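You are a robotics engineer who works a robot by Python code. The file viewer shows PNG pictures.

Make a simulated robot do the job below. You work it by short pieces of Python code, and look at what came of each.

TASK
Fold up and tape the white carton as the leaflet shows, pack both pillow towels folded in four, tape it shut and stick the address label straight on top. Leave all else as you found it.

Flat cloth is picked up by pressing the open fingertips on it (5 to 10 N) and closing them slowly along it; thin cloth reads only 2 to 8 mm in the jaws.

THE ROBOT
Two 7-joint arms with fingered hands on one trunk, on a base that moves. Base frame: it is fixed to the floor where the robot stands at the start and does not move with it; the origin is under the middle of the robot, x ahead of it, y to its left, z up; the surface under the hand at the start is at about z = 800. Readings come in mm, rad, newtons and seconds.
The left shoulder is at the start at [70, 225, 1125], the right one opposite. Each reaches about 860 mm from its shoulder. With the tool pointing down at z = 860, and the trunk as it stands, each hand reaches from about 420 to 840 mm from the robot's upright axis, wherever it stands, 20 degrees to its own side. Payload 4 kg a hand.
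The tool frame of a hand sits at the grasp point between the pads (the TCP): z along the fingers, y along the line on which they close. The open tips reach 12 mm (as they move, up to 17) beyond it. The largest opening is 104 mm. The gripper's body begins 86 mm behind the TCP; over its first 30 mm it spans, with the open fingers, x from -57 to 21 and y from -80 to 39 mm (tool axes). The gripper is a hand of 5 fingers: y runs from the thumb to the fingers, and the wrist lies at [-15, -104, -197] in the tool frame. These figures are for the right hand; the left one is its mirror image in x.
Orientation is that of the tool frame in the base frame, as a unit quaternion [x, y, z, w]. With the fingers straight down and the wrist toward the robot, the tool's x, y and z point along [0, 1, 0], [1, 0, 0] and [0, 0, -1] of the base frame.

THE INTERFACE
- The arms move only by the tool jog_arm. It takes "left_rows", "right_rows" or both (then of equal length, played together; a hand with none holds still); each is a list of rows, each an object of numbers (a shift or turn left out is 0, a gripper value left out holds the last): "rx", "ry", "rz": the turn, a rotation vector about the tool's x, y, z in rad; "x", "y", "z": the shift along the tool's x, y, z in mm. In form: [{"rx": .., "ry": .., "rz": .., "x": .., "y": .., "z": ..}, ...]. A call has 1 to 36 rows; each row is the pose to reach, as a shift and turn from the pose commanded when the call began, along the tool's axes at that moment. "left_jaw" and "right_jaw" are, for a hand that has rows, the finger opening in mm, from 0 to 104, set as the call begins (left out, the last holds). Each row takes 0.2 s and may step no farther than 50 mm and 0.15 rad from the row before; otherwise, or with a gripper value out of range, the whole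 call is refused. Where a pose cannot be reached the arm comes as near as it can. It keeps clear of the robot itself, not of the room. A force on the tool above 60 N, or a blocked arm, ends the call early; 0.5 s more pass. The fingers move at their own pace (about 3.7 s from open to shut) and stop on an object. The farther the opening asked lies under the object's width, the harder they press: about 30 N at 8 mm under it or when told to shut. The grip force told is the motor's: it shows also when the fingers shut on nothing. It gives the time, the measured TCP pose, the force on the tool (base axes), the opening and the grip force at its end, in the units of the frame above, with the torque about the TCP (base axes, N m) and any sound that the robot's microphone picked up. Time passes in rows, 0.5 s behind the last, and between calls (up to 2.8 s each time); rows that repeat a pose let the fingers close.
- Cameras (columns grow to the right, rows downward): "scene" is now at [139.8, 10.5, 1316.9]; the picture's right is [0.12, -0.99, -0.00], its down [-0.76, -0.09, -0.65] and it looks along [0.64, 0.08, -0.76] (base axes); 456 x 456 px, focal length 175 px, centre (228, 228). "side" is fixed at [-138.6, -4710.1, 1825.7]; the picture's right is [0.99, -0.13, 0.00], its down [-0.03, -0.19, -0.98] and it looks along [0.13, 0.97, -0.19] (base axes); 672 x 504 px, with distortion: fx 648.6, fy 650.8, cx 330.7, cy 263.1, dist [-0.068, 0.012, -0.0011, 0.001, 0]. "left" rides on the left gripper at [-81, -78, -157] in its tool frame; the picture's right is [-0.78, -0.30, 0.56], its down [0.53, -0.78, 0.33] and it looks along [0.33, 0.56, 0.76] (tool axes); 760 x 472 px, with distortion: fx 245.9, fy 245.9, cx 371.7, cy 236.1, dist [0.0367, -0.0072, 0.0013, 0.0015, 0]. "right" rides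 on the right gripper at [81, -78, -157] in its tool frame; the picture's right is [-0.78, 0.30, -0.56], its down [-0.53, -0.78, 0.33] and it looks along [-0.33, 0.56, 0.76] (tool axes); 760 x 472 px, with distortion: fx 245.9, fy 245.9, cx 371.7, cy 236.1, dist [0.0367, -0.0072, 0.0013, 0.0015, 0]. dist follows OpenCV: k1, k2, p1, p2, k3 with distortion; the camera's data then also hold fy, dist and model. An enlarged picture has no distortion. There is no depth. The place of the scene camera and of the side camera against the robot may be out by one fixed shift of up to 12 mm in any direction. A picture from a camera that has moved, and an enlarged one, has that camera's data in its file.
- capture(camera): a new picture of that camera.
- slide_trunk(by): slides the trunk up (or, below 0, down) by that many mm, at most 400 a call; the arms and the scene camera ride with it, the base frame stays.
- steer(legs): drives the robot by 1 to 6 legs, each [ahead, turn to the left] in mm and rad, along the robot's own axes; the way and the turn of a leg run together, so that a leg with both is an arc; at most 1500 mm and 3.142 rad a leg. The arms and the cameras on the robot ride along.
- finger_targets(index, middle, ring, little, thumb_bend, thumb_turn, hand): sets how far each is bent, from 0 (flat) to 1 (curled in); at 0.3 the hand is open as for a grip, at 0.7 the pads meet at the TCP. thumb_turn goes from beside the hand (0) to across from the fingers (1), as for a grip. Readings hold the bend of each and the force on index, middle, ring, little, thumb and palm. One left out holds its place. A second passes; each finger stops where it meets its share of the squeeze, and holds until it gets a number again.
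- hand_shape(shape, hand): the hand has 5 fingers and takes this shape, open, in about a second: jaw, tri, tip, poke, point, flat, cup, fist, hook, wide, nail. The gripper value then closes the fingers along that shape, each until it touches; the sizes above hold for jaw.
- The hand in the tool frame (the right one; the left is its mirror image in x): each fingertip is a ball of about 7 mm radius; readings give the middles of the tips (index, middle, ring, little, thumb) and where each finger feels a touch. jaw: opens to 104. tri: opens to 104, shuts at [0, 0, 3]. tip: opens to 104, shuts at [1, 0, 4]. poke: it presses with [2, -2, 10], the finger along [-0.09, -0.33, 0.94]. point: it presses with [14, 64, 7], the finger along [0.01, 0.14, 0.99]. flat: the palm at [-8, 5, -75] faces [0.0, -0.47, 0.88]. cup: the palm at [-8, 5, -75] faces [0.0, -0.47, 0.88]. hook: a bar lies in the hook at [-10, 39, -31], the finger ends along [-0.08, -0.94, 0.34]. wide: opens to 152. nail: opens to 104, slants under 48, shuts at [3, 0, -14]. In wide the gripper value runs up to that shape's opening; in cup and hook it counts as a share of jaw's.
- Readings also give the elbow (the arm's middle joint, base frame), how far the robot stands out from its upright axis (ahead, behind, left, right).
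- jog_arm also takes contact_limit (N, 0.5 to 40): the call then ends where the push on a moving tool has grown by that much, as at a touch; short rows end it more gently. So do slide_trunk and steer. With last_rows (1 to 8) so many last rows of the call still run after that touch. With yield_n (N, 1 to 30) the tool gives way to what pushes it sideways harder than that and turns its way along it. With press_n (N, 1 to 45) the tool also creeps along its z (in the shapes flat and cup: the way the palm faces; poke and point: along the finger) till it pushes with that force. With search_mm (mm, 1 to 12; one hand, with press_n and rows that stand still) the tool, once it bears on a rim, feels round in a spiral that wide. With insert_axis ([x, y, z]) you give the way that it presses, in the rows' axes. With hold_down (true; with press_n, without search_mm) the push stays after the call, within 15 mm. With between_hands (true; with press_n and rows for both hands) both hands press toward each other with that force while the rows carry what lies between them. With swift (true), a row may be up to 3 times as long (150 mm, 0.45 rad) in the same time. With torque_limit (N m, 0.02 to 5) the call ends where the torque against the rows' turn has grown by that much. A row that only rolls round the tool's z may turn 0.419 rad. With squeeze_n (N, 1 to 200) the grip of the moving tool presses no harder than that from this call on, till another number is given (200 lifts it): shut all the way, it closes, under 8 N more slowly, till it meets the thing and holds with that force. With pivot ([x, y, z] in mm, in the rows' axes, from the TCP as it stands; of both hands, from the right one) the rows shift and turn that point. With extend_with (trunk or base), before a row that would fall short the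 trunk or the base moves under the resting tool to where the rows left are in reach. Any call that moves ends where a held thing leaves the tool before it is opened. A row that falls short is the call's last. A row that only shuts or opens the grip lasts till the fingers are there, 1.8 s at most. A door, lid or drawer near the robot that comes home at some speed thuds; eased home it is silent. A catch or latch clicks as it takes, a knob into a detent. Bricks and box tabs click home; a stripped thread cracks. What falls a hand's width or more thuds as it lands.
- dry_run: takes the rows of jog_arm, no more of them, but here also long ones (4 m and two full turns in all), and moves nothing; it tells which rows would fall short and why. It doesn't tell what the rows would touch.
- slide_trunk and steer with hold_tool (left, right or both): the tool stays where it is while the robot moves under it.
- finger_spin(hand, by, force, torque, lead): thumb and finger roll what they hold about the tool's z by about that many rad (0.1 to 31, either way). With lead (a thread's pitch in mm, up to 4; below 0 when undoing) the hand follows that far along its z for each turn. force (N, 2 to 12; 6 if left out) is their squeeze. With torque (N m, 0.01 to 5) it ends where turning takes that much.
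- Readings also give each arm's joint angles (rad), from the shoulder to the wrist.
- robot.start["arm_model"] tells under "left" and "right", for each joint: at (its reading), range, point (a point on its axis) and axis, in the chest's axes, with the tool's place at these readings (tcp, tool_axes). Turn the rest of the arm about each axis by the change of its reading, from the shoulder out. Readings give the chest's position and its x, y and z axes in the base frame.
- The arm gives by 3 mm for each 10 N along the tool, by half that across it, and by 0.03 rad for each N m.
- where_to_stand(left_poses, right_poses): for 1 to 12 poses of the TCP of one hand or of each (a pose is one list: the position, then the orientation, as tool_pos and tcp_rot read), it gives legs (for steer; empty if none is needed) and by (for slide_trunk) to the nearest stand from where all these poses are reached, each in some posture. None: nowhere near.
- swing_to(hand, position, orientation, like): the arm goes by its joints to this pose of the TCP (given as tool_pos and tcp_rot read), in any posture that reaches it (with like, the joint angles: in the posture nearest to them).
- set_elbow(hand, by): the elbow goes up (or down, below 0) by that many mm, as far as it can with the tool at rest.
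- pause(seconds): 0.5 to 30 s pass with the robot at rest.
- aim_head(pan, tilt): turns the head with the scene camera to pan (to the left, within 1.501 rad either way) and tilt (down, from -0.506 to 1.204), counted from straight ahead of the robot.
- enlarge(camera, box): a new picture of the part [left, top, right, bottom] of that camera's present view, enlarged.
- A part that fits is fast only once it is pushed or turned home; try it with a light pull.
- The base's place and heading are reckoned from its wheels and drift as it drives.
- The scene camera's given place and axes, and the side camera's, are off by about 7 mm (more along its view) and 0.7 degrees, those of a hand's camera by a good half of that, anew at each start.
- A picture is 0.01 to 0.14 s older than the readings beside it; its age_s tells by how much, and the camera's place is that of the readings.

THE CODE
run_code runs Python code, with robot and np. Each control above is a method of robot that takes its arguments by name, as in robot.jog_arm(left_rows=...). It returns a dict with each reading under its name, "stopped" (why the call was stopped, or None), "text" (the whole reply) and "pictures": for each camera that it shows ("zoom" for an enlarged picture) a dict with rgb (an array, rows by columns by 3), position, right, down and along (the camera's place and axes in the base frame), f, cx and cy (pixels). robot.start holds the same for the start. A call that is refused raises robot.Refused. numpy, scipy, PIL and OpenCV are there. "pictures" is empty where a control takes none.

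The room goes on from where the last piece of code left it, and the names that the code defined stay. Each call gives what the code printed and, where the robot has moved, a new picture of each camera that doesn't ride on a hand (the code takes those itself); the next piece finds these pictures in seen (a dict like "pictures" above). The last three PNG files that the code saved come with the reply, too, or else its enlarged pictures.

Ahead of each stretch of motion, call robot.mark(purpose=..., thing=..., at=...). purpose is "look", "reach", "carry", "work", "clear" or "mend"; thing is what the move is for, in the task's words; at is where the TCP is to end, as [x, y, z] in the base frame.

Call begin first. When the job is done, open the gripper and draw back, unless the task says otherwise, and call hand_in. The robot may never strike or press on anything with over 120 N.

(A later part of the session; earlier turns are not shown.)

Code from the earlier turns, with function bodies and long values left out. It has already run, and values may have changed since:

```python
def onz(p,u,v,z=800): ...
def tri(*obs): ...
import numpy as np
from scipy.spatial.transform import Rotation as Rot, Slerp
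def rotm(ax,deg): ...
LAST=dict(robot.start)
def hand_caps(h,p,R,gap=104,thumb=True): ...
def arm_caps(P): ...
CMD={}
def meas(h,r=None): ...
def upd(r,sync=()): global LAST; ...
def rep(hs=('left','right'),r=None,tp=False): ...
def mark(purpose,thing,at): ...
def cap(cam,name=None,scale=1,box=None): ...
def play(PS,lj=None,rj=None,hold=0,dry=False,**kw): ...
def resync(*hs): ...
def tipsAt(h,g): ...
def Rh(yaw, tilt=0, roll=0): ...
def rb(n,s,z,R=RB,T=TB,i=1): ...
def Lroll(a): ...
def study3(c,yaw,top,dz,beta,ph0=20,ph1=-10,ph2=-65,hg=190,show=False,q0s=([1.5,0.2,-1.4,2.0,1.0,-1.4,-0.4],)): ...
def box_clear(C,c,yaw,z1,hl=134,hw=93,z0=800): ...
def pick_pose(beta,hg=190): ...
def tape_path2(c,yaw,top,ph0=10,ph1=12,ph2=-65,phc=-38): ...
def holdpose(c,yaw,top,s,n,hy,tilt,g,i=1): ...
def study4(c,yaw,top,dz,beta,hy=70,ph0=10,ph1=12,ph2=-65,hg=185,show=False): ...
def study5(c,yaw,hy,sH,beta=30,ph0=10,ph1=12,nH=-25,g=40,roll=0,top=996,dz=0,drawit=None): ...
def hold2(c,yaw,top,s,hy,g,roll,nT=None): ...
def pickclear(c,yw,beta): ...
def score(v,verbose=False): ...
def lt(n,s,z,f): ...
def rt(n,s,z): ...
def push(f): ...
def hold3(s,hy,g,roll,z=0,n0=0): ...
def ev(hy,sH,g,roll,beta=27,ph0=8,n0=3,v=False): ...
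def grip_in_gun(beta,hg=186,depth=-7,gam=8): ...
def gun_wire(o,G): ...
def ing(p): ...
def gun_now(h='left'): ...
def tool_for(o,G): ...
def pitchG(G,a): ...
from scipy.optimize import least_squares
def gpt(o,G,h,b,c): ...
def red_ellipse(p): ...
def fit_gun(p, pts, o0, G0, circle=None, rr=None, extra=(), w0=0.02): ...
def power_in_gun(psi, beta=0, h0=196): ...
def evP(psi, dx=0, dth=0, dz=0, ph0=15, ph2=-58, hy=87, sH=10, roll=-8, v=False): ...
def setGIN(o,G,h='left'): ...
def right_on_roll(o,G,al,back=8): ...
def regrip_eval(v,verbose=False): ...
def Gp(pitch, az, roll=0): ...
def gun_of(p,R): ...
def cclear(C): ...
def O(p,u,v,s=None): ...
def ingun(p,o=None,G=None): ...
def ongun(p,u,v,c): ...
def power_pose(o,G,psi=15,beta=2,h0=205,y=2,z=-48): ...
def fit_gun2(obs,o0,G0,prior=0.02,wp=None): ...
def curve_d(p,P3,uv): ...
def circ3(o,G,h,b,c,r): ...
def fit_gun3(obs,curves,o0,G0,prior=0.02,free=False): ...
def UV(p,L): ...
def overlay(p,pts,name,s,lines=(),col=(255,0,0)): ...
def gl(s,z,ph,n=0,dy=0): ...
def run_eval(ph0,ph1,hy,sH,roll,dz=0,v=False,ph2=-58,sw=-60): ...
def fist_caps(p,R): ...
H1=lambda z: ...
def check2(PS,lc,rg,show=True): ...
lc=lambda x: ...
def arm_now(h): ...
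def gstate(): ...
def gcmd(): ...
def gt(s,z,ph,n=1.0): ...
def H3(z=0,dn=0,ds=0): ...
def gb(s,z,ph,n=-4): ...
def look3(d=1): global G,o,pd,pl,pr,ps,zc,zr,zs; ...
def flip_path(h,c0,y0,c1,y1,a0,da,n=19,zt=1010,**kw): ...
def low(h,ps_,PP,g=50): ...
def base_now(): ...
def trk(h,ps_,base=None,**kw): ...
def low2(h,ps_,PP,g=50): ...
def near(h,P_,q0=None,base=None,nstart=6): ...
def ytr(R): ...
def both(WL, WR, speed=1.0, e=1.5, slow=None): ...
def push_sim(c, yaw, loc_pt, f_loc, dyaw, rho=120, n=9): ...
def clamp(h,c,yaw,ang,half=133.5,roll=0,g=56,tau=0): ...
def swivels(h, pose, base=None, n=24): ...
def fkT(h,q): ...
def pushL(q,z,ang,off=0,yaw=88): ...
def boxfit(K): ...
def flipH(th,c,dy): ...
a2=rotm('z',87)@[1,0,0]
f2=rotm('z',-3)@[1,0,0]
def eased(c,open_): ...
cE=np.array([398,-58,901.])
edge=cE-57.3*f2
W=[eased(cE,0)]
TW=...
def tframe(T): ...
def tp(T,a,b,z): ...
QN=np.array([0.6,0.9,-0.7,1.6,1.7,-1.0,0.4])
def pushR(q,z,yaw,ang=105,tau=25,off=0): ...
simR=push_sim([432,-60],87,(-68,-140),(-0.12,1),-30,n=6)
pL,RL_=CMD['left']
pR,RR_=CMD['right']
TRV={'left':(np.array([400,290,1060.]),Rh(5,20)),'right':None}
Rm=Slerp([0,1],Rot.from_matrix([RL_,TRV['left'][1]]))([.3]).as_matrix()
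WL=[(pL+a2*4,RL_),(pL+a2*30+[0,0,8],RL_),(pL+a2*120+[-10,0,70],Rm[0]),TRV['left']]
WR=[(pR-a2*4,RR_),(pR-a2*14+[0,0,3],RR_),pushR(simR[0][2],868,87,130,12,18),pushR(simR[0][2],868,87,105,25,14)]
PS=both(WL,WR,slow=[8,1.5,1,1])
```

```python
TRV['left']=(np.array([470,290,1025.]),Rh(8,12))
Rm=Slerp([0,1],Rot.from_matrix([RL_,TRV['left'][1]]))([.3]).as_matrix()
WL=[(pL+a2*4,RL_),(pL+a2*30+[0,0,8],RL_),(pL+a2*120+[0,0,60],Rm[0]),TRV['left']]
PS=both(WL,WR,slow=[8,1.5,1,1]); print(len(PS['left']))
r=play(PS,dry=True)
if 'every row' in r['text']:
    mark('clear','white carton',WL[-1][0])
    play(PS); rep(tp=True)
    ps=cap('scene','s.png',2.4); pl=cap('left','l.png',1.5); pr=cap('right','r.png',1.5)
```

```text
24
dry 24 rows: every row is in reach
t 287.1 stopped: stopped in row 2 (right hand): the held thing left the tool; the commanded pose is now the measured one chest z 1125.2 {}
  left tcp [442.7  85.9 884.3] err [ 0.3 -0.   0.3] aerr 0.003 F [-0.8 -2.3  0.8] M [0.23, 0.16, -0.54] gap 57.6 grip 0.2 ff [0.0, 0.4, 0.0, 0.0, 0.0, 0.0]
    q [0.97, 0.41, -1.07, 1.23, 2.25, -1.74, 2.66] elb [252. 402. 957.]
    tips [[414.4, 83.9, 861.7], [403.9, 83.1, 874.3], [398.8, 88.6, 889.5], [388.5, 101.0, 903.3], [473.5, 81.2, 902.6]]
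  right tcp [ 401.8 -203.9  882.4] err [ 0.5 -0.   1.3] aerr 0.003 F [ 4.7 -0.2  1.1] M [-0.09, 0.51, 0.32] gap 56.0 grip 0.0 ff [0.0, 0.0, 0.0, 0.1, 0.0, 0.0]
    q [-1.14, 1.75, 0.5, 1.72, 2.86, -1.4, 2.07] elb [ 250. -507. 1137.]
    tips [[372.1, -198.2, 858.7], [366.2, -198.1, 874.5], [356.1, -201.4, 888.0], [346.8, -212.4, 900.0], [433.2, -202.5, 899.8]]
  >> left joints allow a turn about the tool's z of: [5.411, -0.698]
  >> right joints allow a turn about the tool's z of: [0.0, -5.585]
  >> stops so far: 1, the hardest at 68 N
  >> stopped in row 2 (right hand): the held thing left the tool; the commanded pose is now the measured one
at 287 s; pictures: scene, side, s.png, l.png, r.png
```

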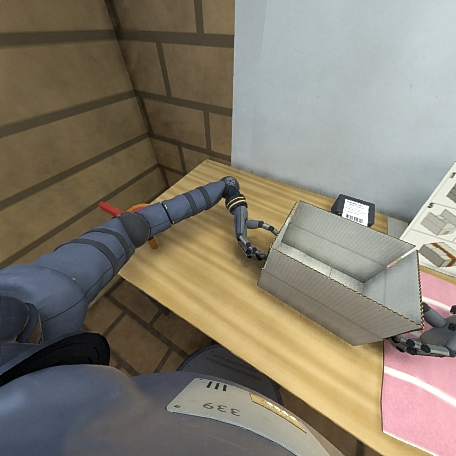

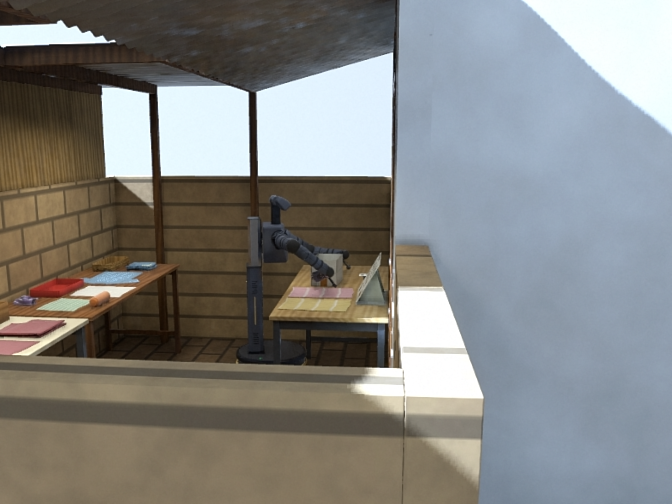

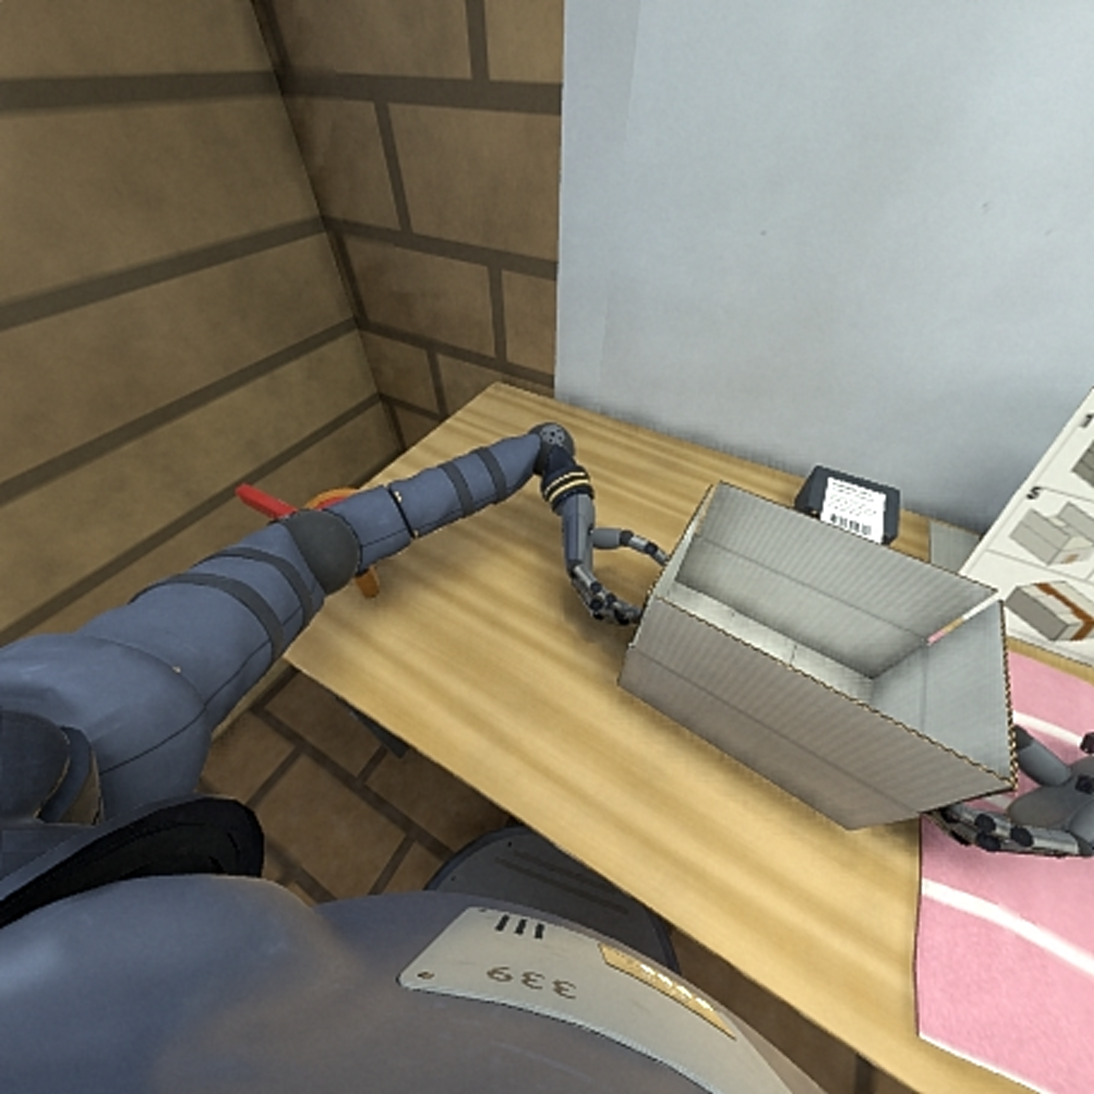

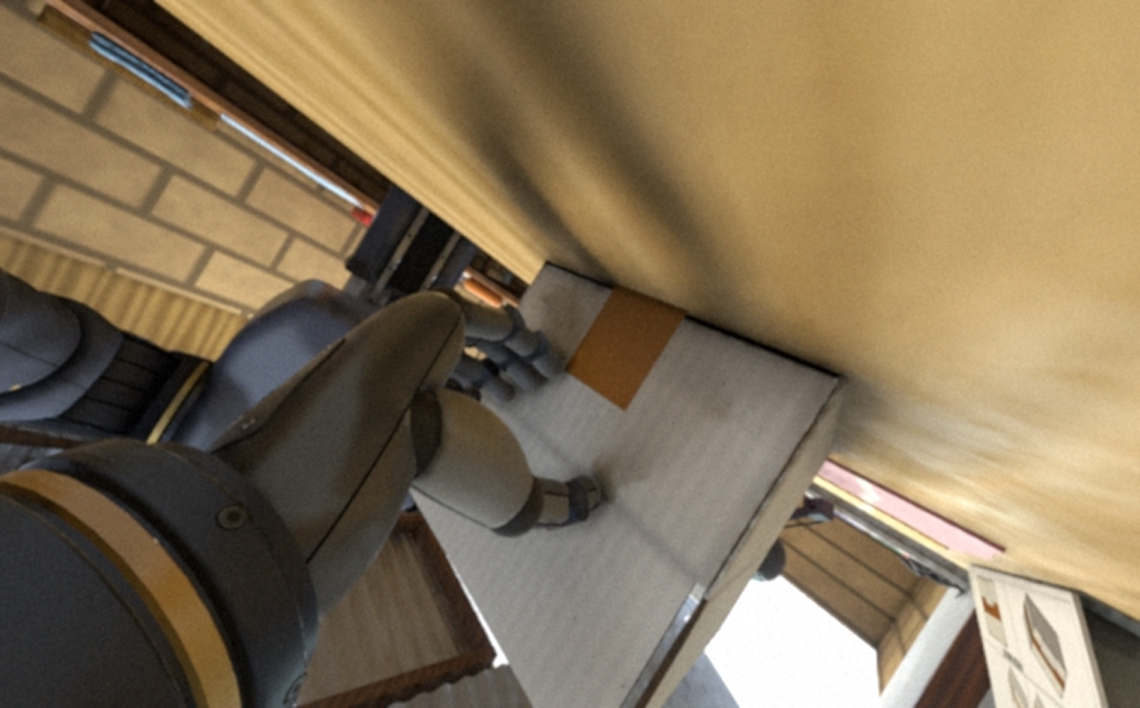

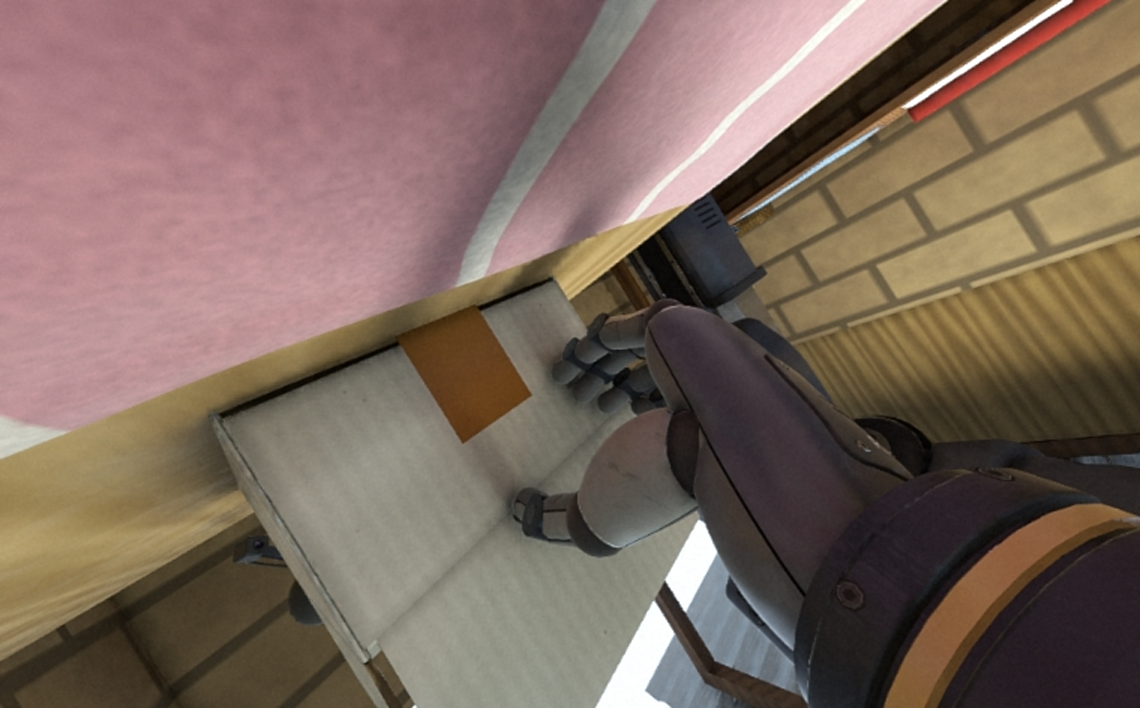

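```python
resync()
K={'NL':onz(*O(pl,545,262),803),'FL':onz(*O(pl,840,375),803),'NR':onz(*O(pr,553,279),803),'FR':onz(*O(pr,212,413),803)}
print({k:v.round().tolist() for k,v in K.items()},onz(*O(ps,618,684),802).round(),onz(*O(ps,850,829),802).round()); bf=boxfit(K); print(bf)
print({k:onz(*O(ps,*x),992).round().tolist() for k,x in dict(FL=(719,482),NL=(651,593),NR=(1012,789),FR=(1001,597)).items()})
```

```text
{'NL': [343.0, 74.0, 803.0], 'FL': [528.0, 70.0, 803.0], 'NR': [336.0, -197.0, 803.0], 'FR': [508.0, -212.0, 803.0]} [353.  76. 802.] [ 331. -183.  802.]
(array([428.9, -66.3, 803. ]), np.float64(87.1), np.float64(86.8), np.float64(276.5), np.float64(178.5))
{'FL': [535.0, 63.0, 992.0], 'NL': [359.0, 76.0, 992.0], 'NR': [332.0, -181.0, 992.0], 'FR': [509.0, -193.0, 992.0]}
at 287 s; pictures: none, as the robot has not moved
```

```python
pL,RL_=CMD['left']; pR,RR_=CMD['right']
simR=push_sim([433,-60],86,(-68,-140),(-0.12,1),-29,n=6)
Rm=Slerp([0,1],Rot.from_matrix([RL_,TRV['left'][1]]))([.22,.5,.65,.78,.88,.96]).as_matrix()
pT=TRV['left'][0]
WL=[(pL+a2*30+[0,0,8],RL_),(pL+a2*110+[0,0,50],Rm[0]),(np.array([462,255,985.]),Rm[1])]+[(pT+[-4,-18*k,-22*k],Rm[j]) for j,k in ((2,1),(3,.6),(4,.3),(5,.1))]+[TRV['left']]*2
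WR=[(pR-a2*14+[0,0,3],RR_),pushR(simR[0][2],868,87,130,12,18),pushR(simR[0][2],868,87,105,25,12)]+[pushR(q,868,87-2.5*i) for i,(c,y,q) in enumerate(simR)]
PS=both(WL,WR,slow=[1.5,1,1,1,1.2,1.5,2,2.5,3]); print(len(PS['left']))
for h in PS:
    Q,E,PP,m=near(h,PS[h],LAST[h+'_joint angles']); print(h,E.max().round(1),round(m,2),low2(h,PS[h],PP,56),Q[-1].round(2).tolist(),PP[-1][3].round())
print([round(box_clear(hand_caps('left',*x,56),simR[-1][0],57,992,133,92)) for x in PS['left']]); print([x[0].round().tolist() for x in PS['right']][::2])
r=play(PS,dry=True)
if 'every row' in r['text']:
    mark('work','white carton',WR[-1][0])
    play(PS); rep(tp=True)
    ps=cap('scene','s.png',2.4); pr=cap('right','r.png',1.5)
```

```text
30
left 0.0 0.11 (27, 0, 2) [1.74, 1.02, -1.51, 2.24, 0.98, -1.34, 1.22] [ 149.  538. 1159.]
right 3.8 0.03 (21, 12, 7) [-0.74, 0.28, 0.34, 2.44, 1.71, -1.2, 2.12] [ -59. -343.  880.]
[-71, -49, -35, -24, -14, -6, 1, 8, 15, 22, 30, 38, 45, 52, 58, 63, 67, 70, 73, 77, 80, 83, 86, 88, 91, 93, 94, 95, 95, 95]
[[402.0, -209.0, 883.0], [396.0, -221.0, 889.0], [379.0, -224.0, 896.0], [368.0, -224.0, 898.0], [362.0, -225.0, 898.0], [357.0, -225.0, 899.0], [356.0, -224.0, 899.0], [357.0, -215.0, 899.0], [351.0, -202.0, 899.0], [341.0, -185.0, 899.0], [334.0, -167.0, 899.0], [328.0, -151.0, 899.0], [323.0, -134.0, 899.0], [318.0, -108.0, 899.0], [314.0, -79.0, 899.0]]
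dry 30 rows: every row is in reach
t 293.5 stopped: None chest z 1125.1 {}
  left tcp [ 469.9  290.5 1025. ] err [-0.1  0.5 -0. ] aerr 0.004 F [-4.6 -1.1  0.6] M [0.06, -0.49, 0.06] gap 56.6 grip 0.0 ff [0.0, 0.1, 0.0, 0.0, 0.0, 0.1]
    q [1.83, 1.02, -1.61, 2.24, 0.99, -1.3, 1.25] elb [ 145.  538. 1174.]
    tips [[505.9, 290.1, 1029.1], [503.4, 306.5, 1028.6], [500.4, 321.7, 1032.7], [498.0, 339.0, 1044.7], [435.6, 286.0, 1014.5]]
  right tcp [314.5 -73.7 899.2] err [0.3 0.5 0.3] aerr 0.003 F [ 3.3 -0.6  1.8] M [-0.03, 0.17, 0.0] gap 55.9 grip 0.2 ff [0.5, 0.0, 0.0, 0.0, 0.0, 0.0]
    q [-0.84, 0.6, 0.24, 2.44, 1.85, -0.86, 2.04] elb [ -29. -431.  932.]
    tips [[317.8, -55.6, 868.6], [301.4, -51.5, 872.8], [284.3, -49.6, 874.0], [266.4, -54.9, 871.9], [320.3, -87.7, 931.8]]
  >> left joints allow a turn about the tool's z of: [3.84, -1.92]
  >> right joints allow a turn about the tool's z of: [1.92, -1.396]
  >> stops so far: 1, the hardest at 68 N
at 293 s; pictures: scene, side, s.png, r.png
```

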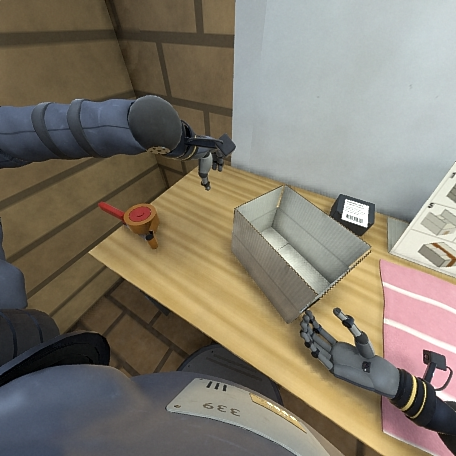

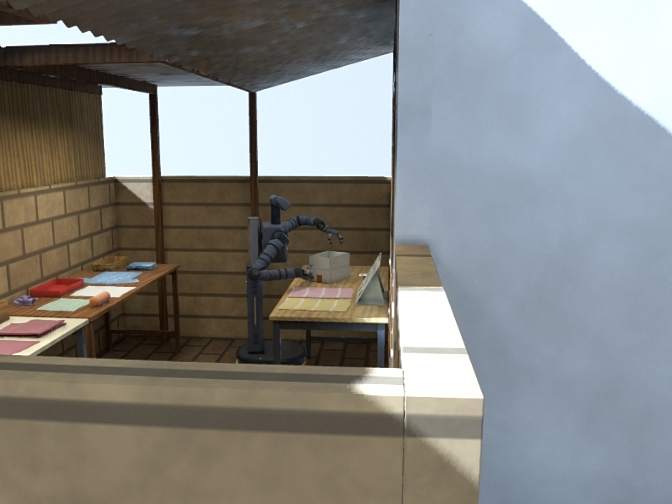

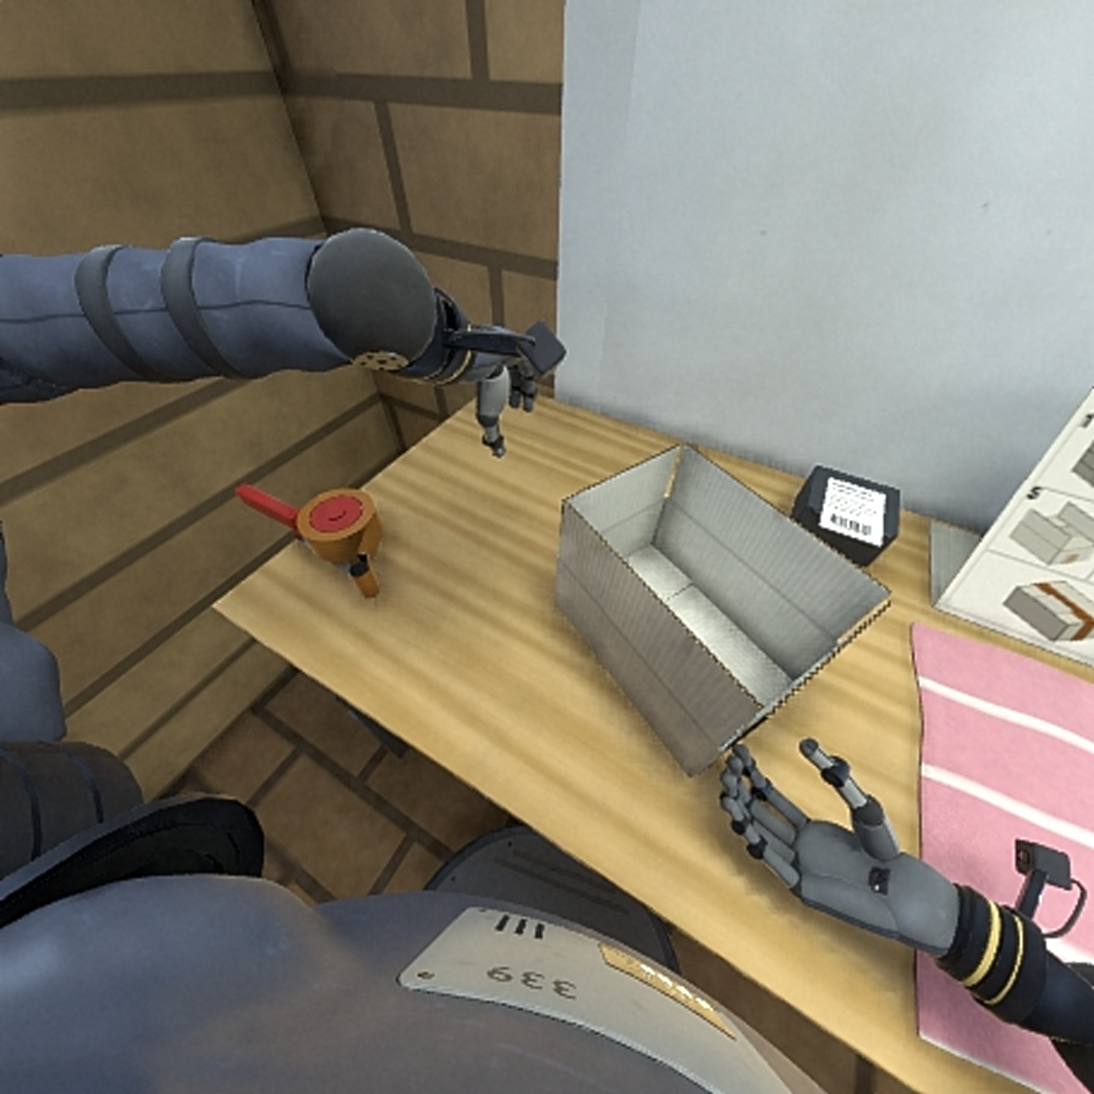

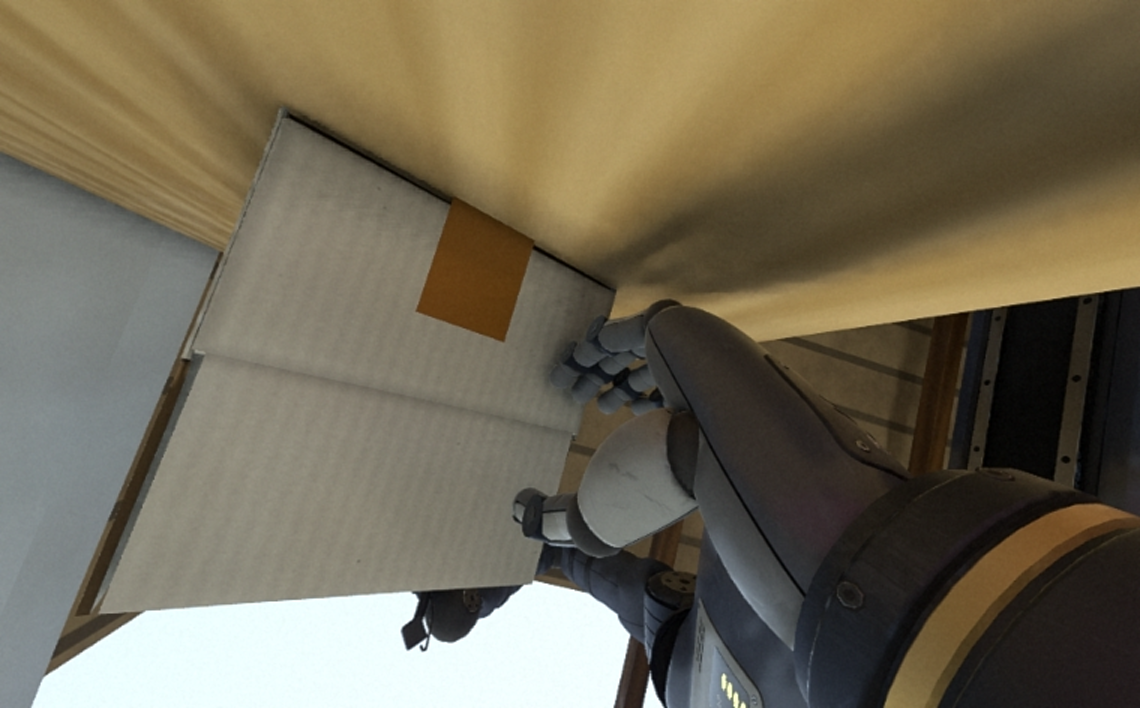

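```python
K={k:onz(*O(ps,*x),992) for k,x in dict(FL=(683,445),NL=(563,501),NR=(768,712),FR=(890,597)).items()}; print({k:v.round().tolist() for k,v in K.items()}); print(boxfit(K))
print(tri(O(ps,768,712),O(pr,533,583)),tri(O(ps,890,597),O(pr,95,612)),onz(*O(pr,283,109),803).round(),onz(*O(pr,614,290),803).round(),onz(*O(ps,690,775),802).round(),onz(*O(ps,556,598),802).round())
LM={'leafBL':onz(*O(ps,935,608),800),'pinkFL':onz(*O(ps,914,622),803),'pinkNL':onz(*O(ps,917,1033),803),'tabNL':onz(*O(ps,214,607),800),'tabFL':onz(*O(ps,497,382),800)}; print({k:v.round(1).tolist() for k,v in LM.items()})
pd=cap('side'); print([onz(pd,*x,760).round() for x in ((178,266),(85,329))])
pR,RR_=CMD['right']; TRV['right']=(np.array([520,-120,1085.]),Rh(20,12))
Rm=Slerp([0,1],Rot.from_matrix([RR_,TRV['right'][1]]))([.1,.5]).as_matrix()
WR=[(pR+[0,-45,25],Rm[0]),(np.array([390,-170,1010.]),Rm[1]),TRV['right']]
PS=both(None,WR); Q,E,PP,m=near('right',PS['right'],LAST['right_joint angles']); print(len(Q),E.max().round(1),round(m,2),Q[-1].round(2).tolist(),PP[-1][3].round())
cc,cy=boxfit(K)[:2]
print([round(box_clear(hand_caps('right',*x,56)+arm_caps(P),cc,cy,992,133,92)) for x,P in zip(PS['right'],PP)]); r=play(PS,dry=True)
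```

```text
{'FL': [580.0, 118.0, 992.0], 'NL': [423.0, 197.0, 992.0], 'NR': [304.0, -33.0, 992.0], 'FR': [459.0, -107.0, 992.0]}
(array([441.6,  43.8, 992. ]), np.float64(62.3), np.float64(64.0), np.float64(257.5), np.float64(174.3))
(array([302.1, -33.7, 988.7]), [3.2, 3.2]) (array([ 459.9, -107. ,  991.1]), [0.5, 0.5]) [ 457. -119.  803.] [299. -41. 803.] [299. -30. 802.] [424. 201. 802.]
{'leafBL': [674.4, -265.7, 800.0], 'pinkFL': [631.1, -238.2, 803.0], 'pinkNL': [209.4, -240.5, 803.0], 'tabNL': [179.2, 601.3, 800.0], 'tabFL': [875.2, 603.6, 800.0]}
[array([-908.,  647.,  760.]), array([ -855., -1226.,   760.])]
24 0.0 0.06 [-0.34, 2.14, 0.64, 2.27, 1.37, -0.89, 1.13] [ 247. -456. 1297.]
[14, 35, 49, 57, 63, 67, 69, 69, 68, 65, 61, 57, 51, 47, 46, 49, 54, 62, 72, 75, 74, 75, 79, 81]
dry 24 rows: every row is in reach
at 293 s; pictures: scene, side
```

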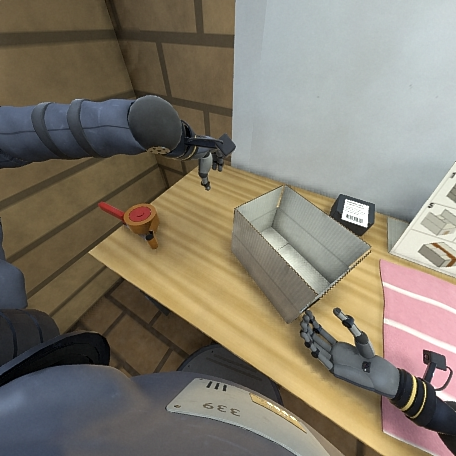

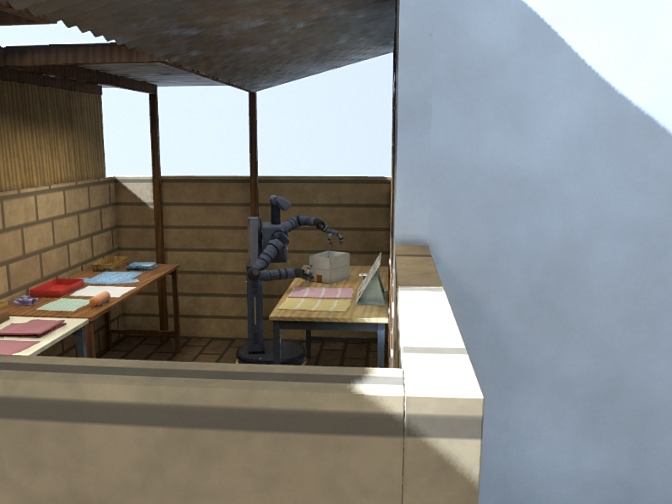

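```python
CARTON=(np.array([441,42.]),63.0)
TRV['right']=(np.array([520,-120,1058.]),Rh(18,12)); WR[-1]=TRV['right']; WR[1]=(np.array([395,-175,995.]),Rm[1])
PS=both(None,WR)
mark('clear','white carton',WR[-1][0])
play(PS); rep(['right'])
def drive_sim(b,legs,n=12):
    x,y,h=b[0],b[1],np.radians(b[2]); out=[]
    for a,t in legs:
        for i in range(n):
            hm=h+t/n/2; k=1 if abs(t)<1e-6 else np.sin(t/n/2)/(t/n/2); x+=a/n*k*np.cos(hm); y+=a/n*k*np.sin(hm); h+=t/n; out.append((x,y,np.degrees(h)))
    return out
def solve_legs(b,goal,a1,a3,t1guess,a2guess):
    f=lambda x:[[a1,x[0]],[x[1],0],[a3,np.radians(goal[2]-b[2])-x[0]]]
    s=least_squares(lambda x:np.array(drive_sim(b,f(x))[-1][:2])-goal[:2],[t1guess,a2guess]); return f(s.x)
def sweep_clear(legs,extra=()):
    b=base_now(); C=[]
    for h in ('left','right'): C+=hand_caps(h,*meas(h),60)+arm_now(h)
    C+=list(extra); out=[]
    for x,y,hd in drive_sim(b,legs):
        Rz=rotm('z',hd-b[2]); f=lambda p:Rz@(p-[b[0],b[1],0])+[x,y,0]
        C2=[(f(a),f(c),r) for a,c,r in C]
        out.append((round(box_clear(C2,CARTON[0],CARTON[1],992,133,92)),round(max(max(a[0],c[0])+r for a,c,r in C2)),round(min(min(a[0],c[0])-r for a,c,r in C2))))
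    return out
legs=solve_legs(base_now(),(-120,-540,15),-100,-100,1.2,-400); print(np.round(legs,2).tolist()); sc=np.array(sweep_clear(legs)); print(sc.min(0),sc.max(0))
```

```text
t 298.7 stopped: None chest z 1126.0 {}
  right tcp [ 519.6 -120.1 1058.1] err [-0.4 -0.1  0.1] aerr 0.004 F [ 0.3 -2.2  0.9] M [0.25, 0.29, 0.3] gap 55.9 grip 0.0 ff [0.0, 0.0, 0.1, 0.0, 0.1, 0.0]
    q [-0.6, 2.03, 0.88, 2.32, 1.21, -1.04, 1.2] elb [ 274. -467. 1251.]
  >> right joints allow a turn about the tool's z of: [1.92, -3.84]
  >> stops so far: 1, the hardest at 68 N
[[-100.0, 1.35], [-394.54, 0.0], [-100.0, -1.3]]
[  48  469 -611] [180 587 -68]
at 299 s; pictures: scene, side
```

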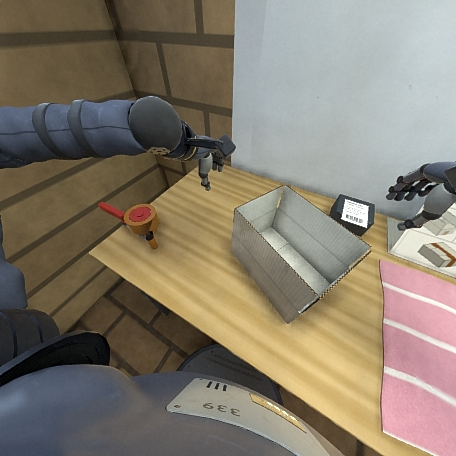

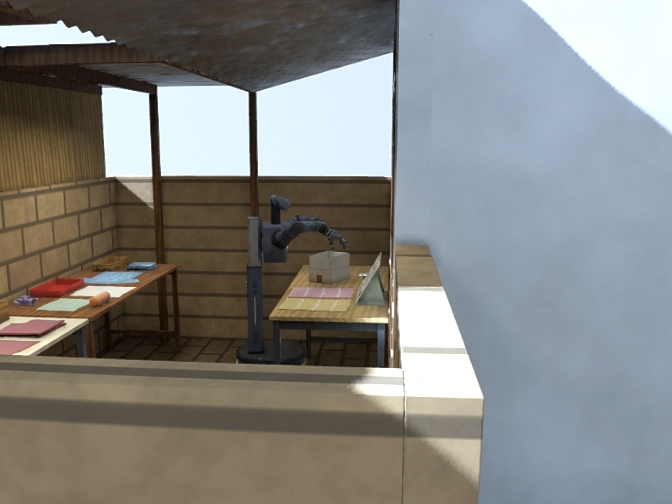

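```python
mark('reach','pillow towels',[420,-500,1058])
r=upd(robot.steer(legs=[[float(a),float(t)] for a,t in legs])); resync(); rep(); print(base_now(),r['robot x, y, heading'])
ps=cap('scene','s.png',2.4); pl=cap('left','l.png',1.5); pr=cap('right','r.png',1.5)
```

```text
t 307.9 stopped: None chest z 1126.0 {}
  left tcp [ 330.  -234.7 1024.6] err [0. 0. 0.] aerr 0.000 F [-2.3 -3.1  1.2] M [0.4, -0.14, 0.28] gap 56.6 grip 0.1 ff [0.1, 0.1, 0.0, 0.0, 0.0, 0.0]
    q [1.83, 1.02, -1.61, 2.24, 0.99, -1.3, 1.25] elb [  -5.   -4. 1174.]
  right tcp [ 400.7 -641.9 1058. ] err [0. 0. 0.] aerr 0.000 F [ 1.2 -1.8 -0.5] M [0.36, 0.18, 0.19] gap 55.9 grip 0.0 ff [0.1, 0.0, 0.2, 0.0, 0.0, 0.0]
    q [-0.6, 2.03, 0.88, 2.32, 1.21, -1.04, 1.21] elb [  173. -1000.  1252.]
  >> stops so far: 1, the hardest at 68 N
(np.float64(-124.56215059939976), np.float64(-547.1545674103913), np.float64(14.814337108100311), np.float64(0.9999999999997726)) [-233.1, -512.7, 0.049]
at 308 s; pictures: scene, side, s.png, l.png, r.png
```

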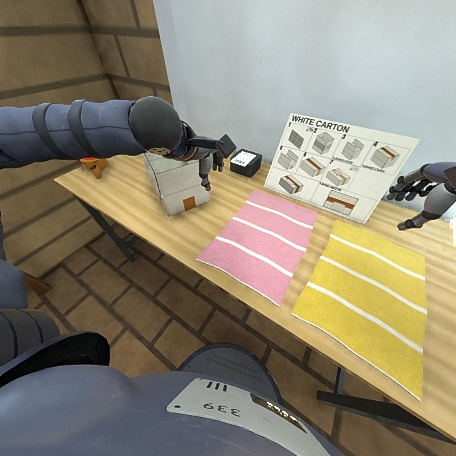

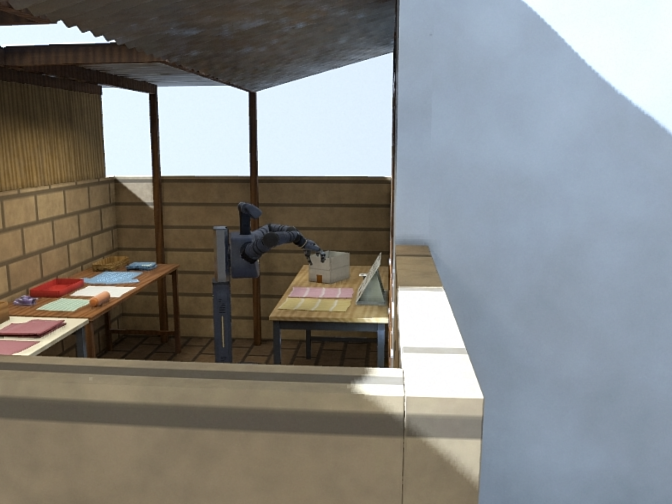

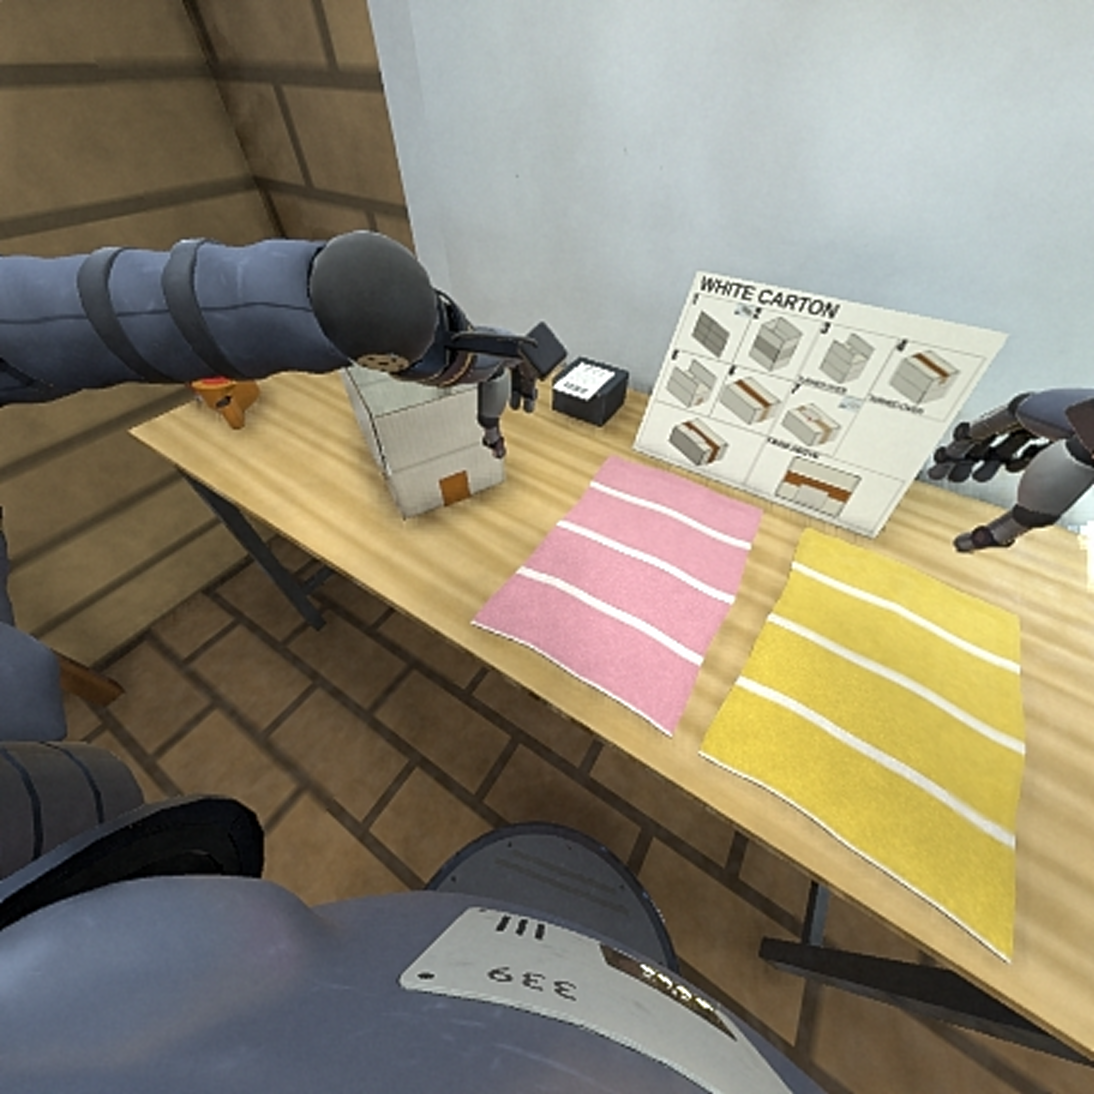

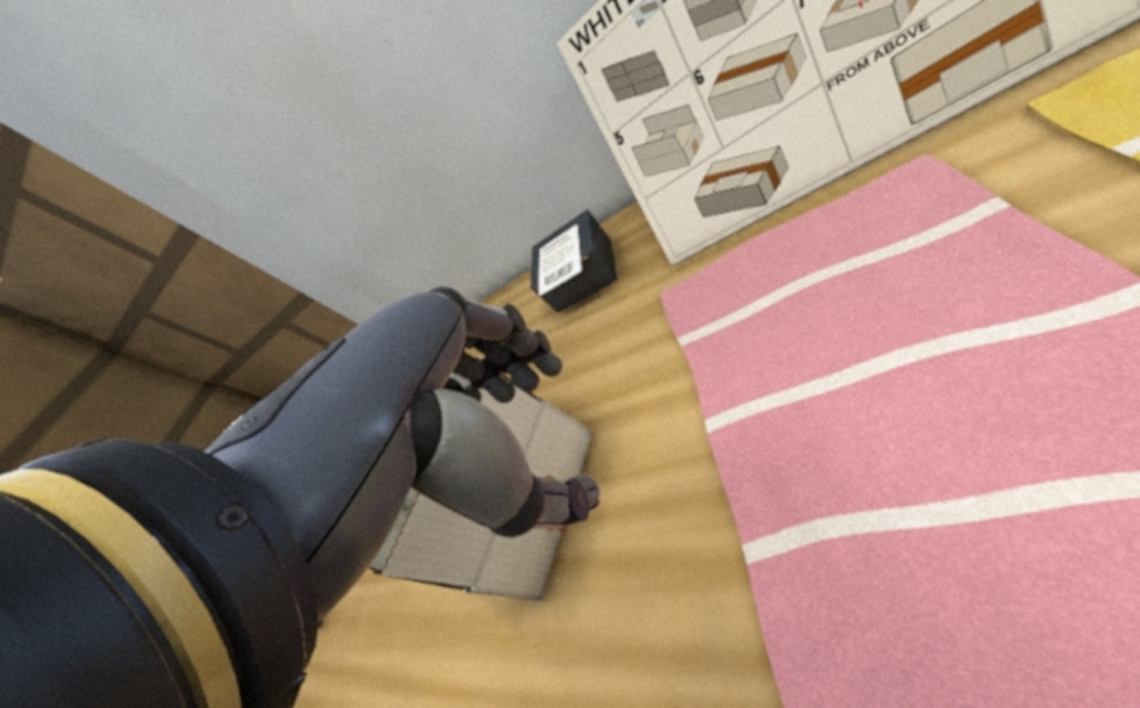

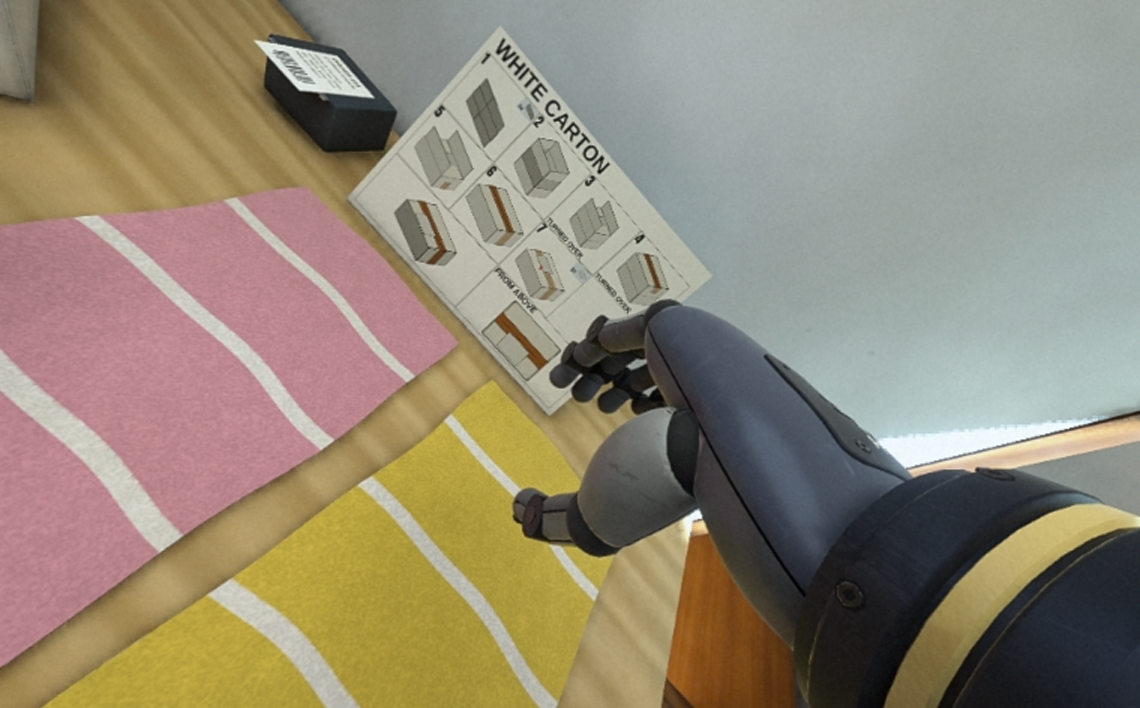

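```python
zc=cap('scene','zc.png',2.4,box=[185,180,330,325]); zc['S']=2.4
print('pinkFL',tri(O(ps,608,456),O(pl,662,291),O(pr,303,187)),onz(*O(ps,608,456),804).round(),onz(*O(pl,662,291),804).round(),onz(*O(pr,303,187),804).round())
print('pinkFR',tri(O(ps,763,510),O(pl,927,154),O(pr,458,345)),onz(*O(ps,763,510),804).round(),onz(*O(pl,927,154),804).round(),onz(*O(pr,458,345),804).round())
print('yelFL',tri(O(ps,806,527),O(pl,1029,103),O(pr,492,380)))
print('leafBL',tri(O(ps,632,449),O(pl,671,264),O(pr,347,201)),'leafBR',tri(O(ps,876,539),O(pr,548,415)),'leafTL',tri(O(ps,697,271),O(pl,556,39),O(pr,501,26)))
print({k:onz(*O(ps,*x),803).round().tolist() for k,x in dict(pNL=(472,622),pNR=(672,735),yNL=(699,752),yNR=(1009,962),yFR=(1020,613),tabNL=(129,430)).items()})
print(onz(*O(ps,762,940),0).round(),onz(*O(ps,1090,1030),40).round())
```

```text
pinkFL (array([ 604.8, -249.5,  813.8]), [4.6, 3.8, 1.0]) [ 612. -243.  804.] [ 619. -250.  804.] [ 615. -240.  804.]
pinkFR (array([ 617.4, -526.2,  809.6]), [0.1, 1.0, 1.0]) [ 624. -527.  804.] [ 625. -529.  804.] [ 621. -525.  804.]
yelFL (array([ 615.4, -593.5,  811.5]), [1.2, 0.9, 0.6])
leafBL (array([ 653.5, -272.4,  807. ]), [0.9, 1.8, 1.0]) leafBR (array([ 637.7, -685.7,  819.9]), [2.9, 2.9]) leafTL (array([ 799.6, -273.6, 1069.2]), [2.6, 1.3, 1.5])
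{'pNL': [196.0, -251.0, 803.0], 'pNR': [204.0, -531.0, 803.0], 'yNL': [203.0, -563.0, 803.0], 'yNR': [184.0, -842.0, 803.0], 'yFR': [614.0, -879.0, 803.0], 'tabNL': [168.0, 590.0, 803.0]}
[ 213. -947.    0.] [  425. -1527.    40.]
at 308 s; pictures: zc.png
```

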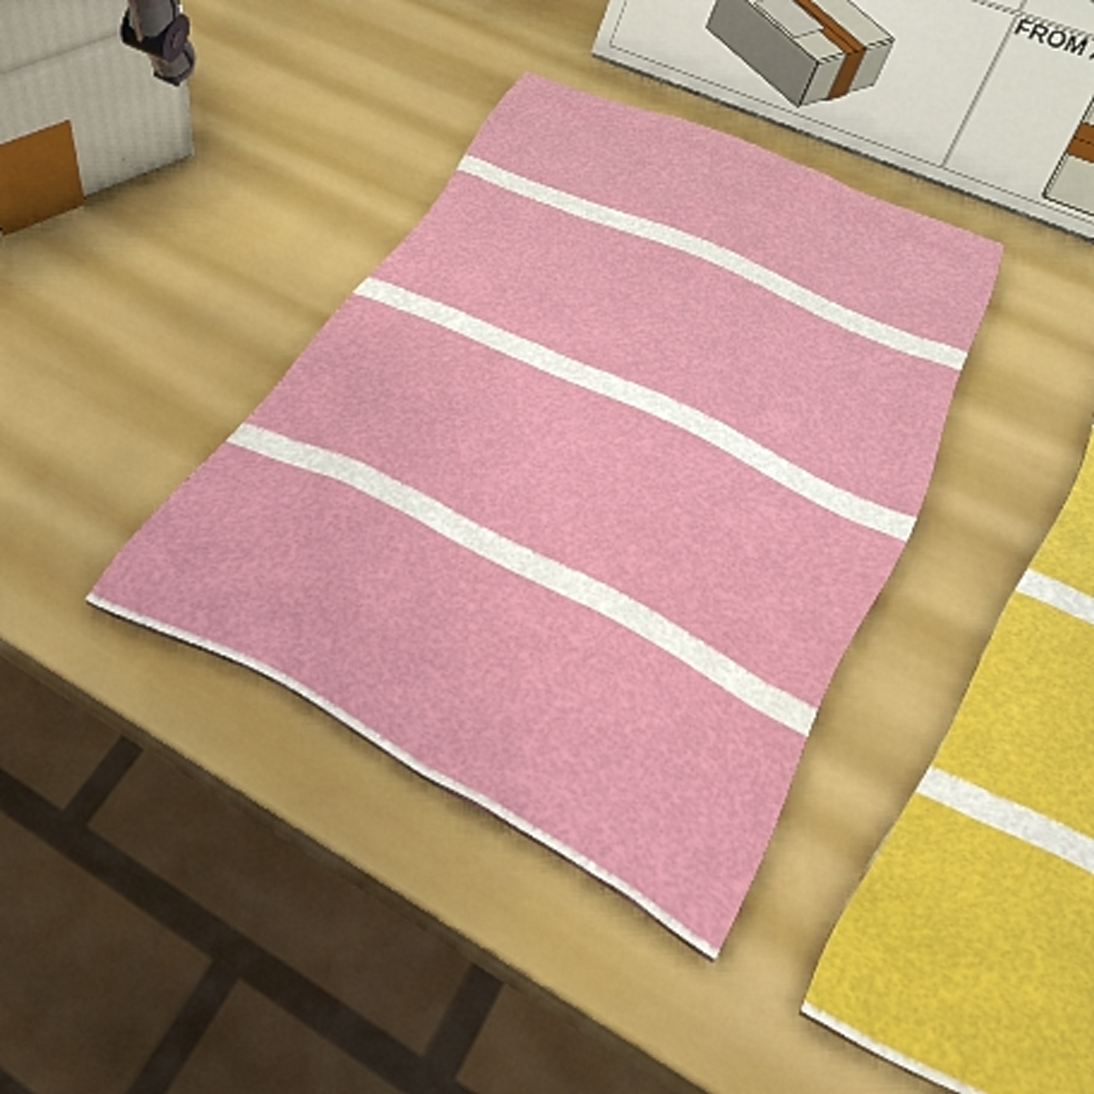

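```python
TW={'pink':dict(FL=(614,-245),FR=(622,-527),NL=(196,-251),NR=(204,-531)),'yel':dict(FL=(620,-596),FR=(611,-877),NL=(203,-563),NR=(184,-842))}
for k in TW: print(k,tframe(TW[k]))
b=base_now()
for nm,hds in (('pink',(15,0,-12)),('yel',(-12,-25,-35))):
  T=TW[nm]; c,y,L,Wd=tframe(T)
  for hd in hds:
    for far in ('left','right'):
        s=''
        for h in ('left','right'):
            a=172 if h==far else -172
            P_=[(tp(T,a,bb,z),Rh(y,0)) for bb,z in ((0,900),(-122,815),(-80,880),(0,915),(80,880),(122,820))]
            Q,E,PP,m=trk(h,P_,(b[0],b[1],hd,0),nstart=5); s+=' %s e%.0f m%.2f J4 %.2f..%.2f J6 %.2f..%.2f'%(h,E.max(),m,Q[:,3].min(),Q[:,3].max(),Q[:,5].min(),Q[:,5].max())
        print(nm,hd,'far=',far,s)
```

```text
pink (array([ 409. , -388.5]), np.float64(0.6853235295140896), np.float64(418.0299032365986), np.float64(281.1138559374119))
yel (array([ 404.5, -719.5]), np.float64(-4.606297850641857), np.float64(423.3674526932839), np.float64(280.349781523011))
pink 15 far= left  left e0 m0.08 J4 0.48..0.91 J6 -1.12..-0.92 right e0 m0.08 J4 1.52..2.37 J6 -1.85..-1.62
pink 15 far= right  left e0 m0.05 J4 2.18..2.46 J6 -1.71..-1.16 right e133 m0.03 J4 0.20..1.28 J6 -1.55..-1.18
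pink 0 far= left  left e0 m0.60 J4 1.07..1.30 J6 -1.24..-0.97 right e104 m0.03 J4 1.51..2.19 J6 -1.98..-1.67
pink 0 far= right  left e54 m0.03 J4 2.36..2.48 J6 -1.78..-1.05 right e562 m0.03 J4 0.06..0.86 J6 -1.52..-0.50
pink -12 far= left  left e0 m0.72 J4 1.36..1.54 J6 -1.29..-0.94 right e464 m0.03 J4 1.47..2.06 J6 -1.98..-1.69
pink -12 far= right  left e97 m0.03 J4 2.48..2.48 J6 -1.89..-0.71 right e567 m0.03 J4 0.43..0.68 J6 -1.80..-0.87
yel -12 far= left  left e114 m0.03 J4 0.19..1.14 J6 -1.36..-1.12 right e17 m0.03 J4 2.20..2.48 J6 -1.79..-1.24
yel -12 far= right  left e0 m0.08 J4 1.51..2.34 J6 -1.83..-1.56 right e0 m0.22 J4 0.70..1.07 J6 -1.33..-1.10
yel -25 far= left  left e0 m0.18 J4 0.31..1.43 J6 -1.41..-1.07 right e0 m0.14 J4 2.05..2.36 J6 -1.87..-1.38
yel -25 far= right  left e5 m0.03 J4 1.69..2.48 J6 -1.88..-1.71 right e446 m0.03 J4 0.06..0.60 J6 0.16..1.08
yel -35 far= left  left e0 m0.53 J4 0.86..1.61 J6 -1.47..-1.25 right e0 m0.19 J4 1.94..2.22 J6 -1.81..-1.38
yel -35 far= right  left e42 m0.03 J4 1.84..2.48 J6 -1.90..-1.73 right e676 m0.03 J4 0.06..0.50 J6 -1.35..-0.69
at 308 s; pictures: none, as the robot has not moved
```

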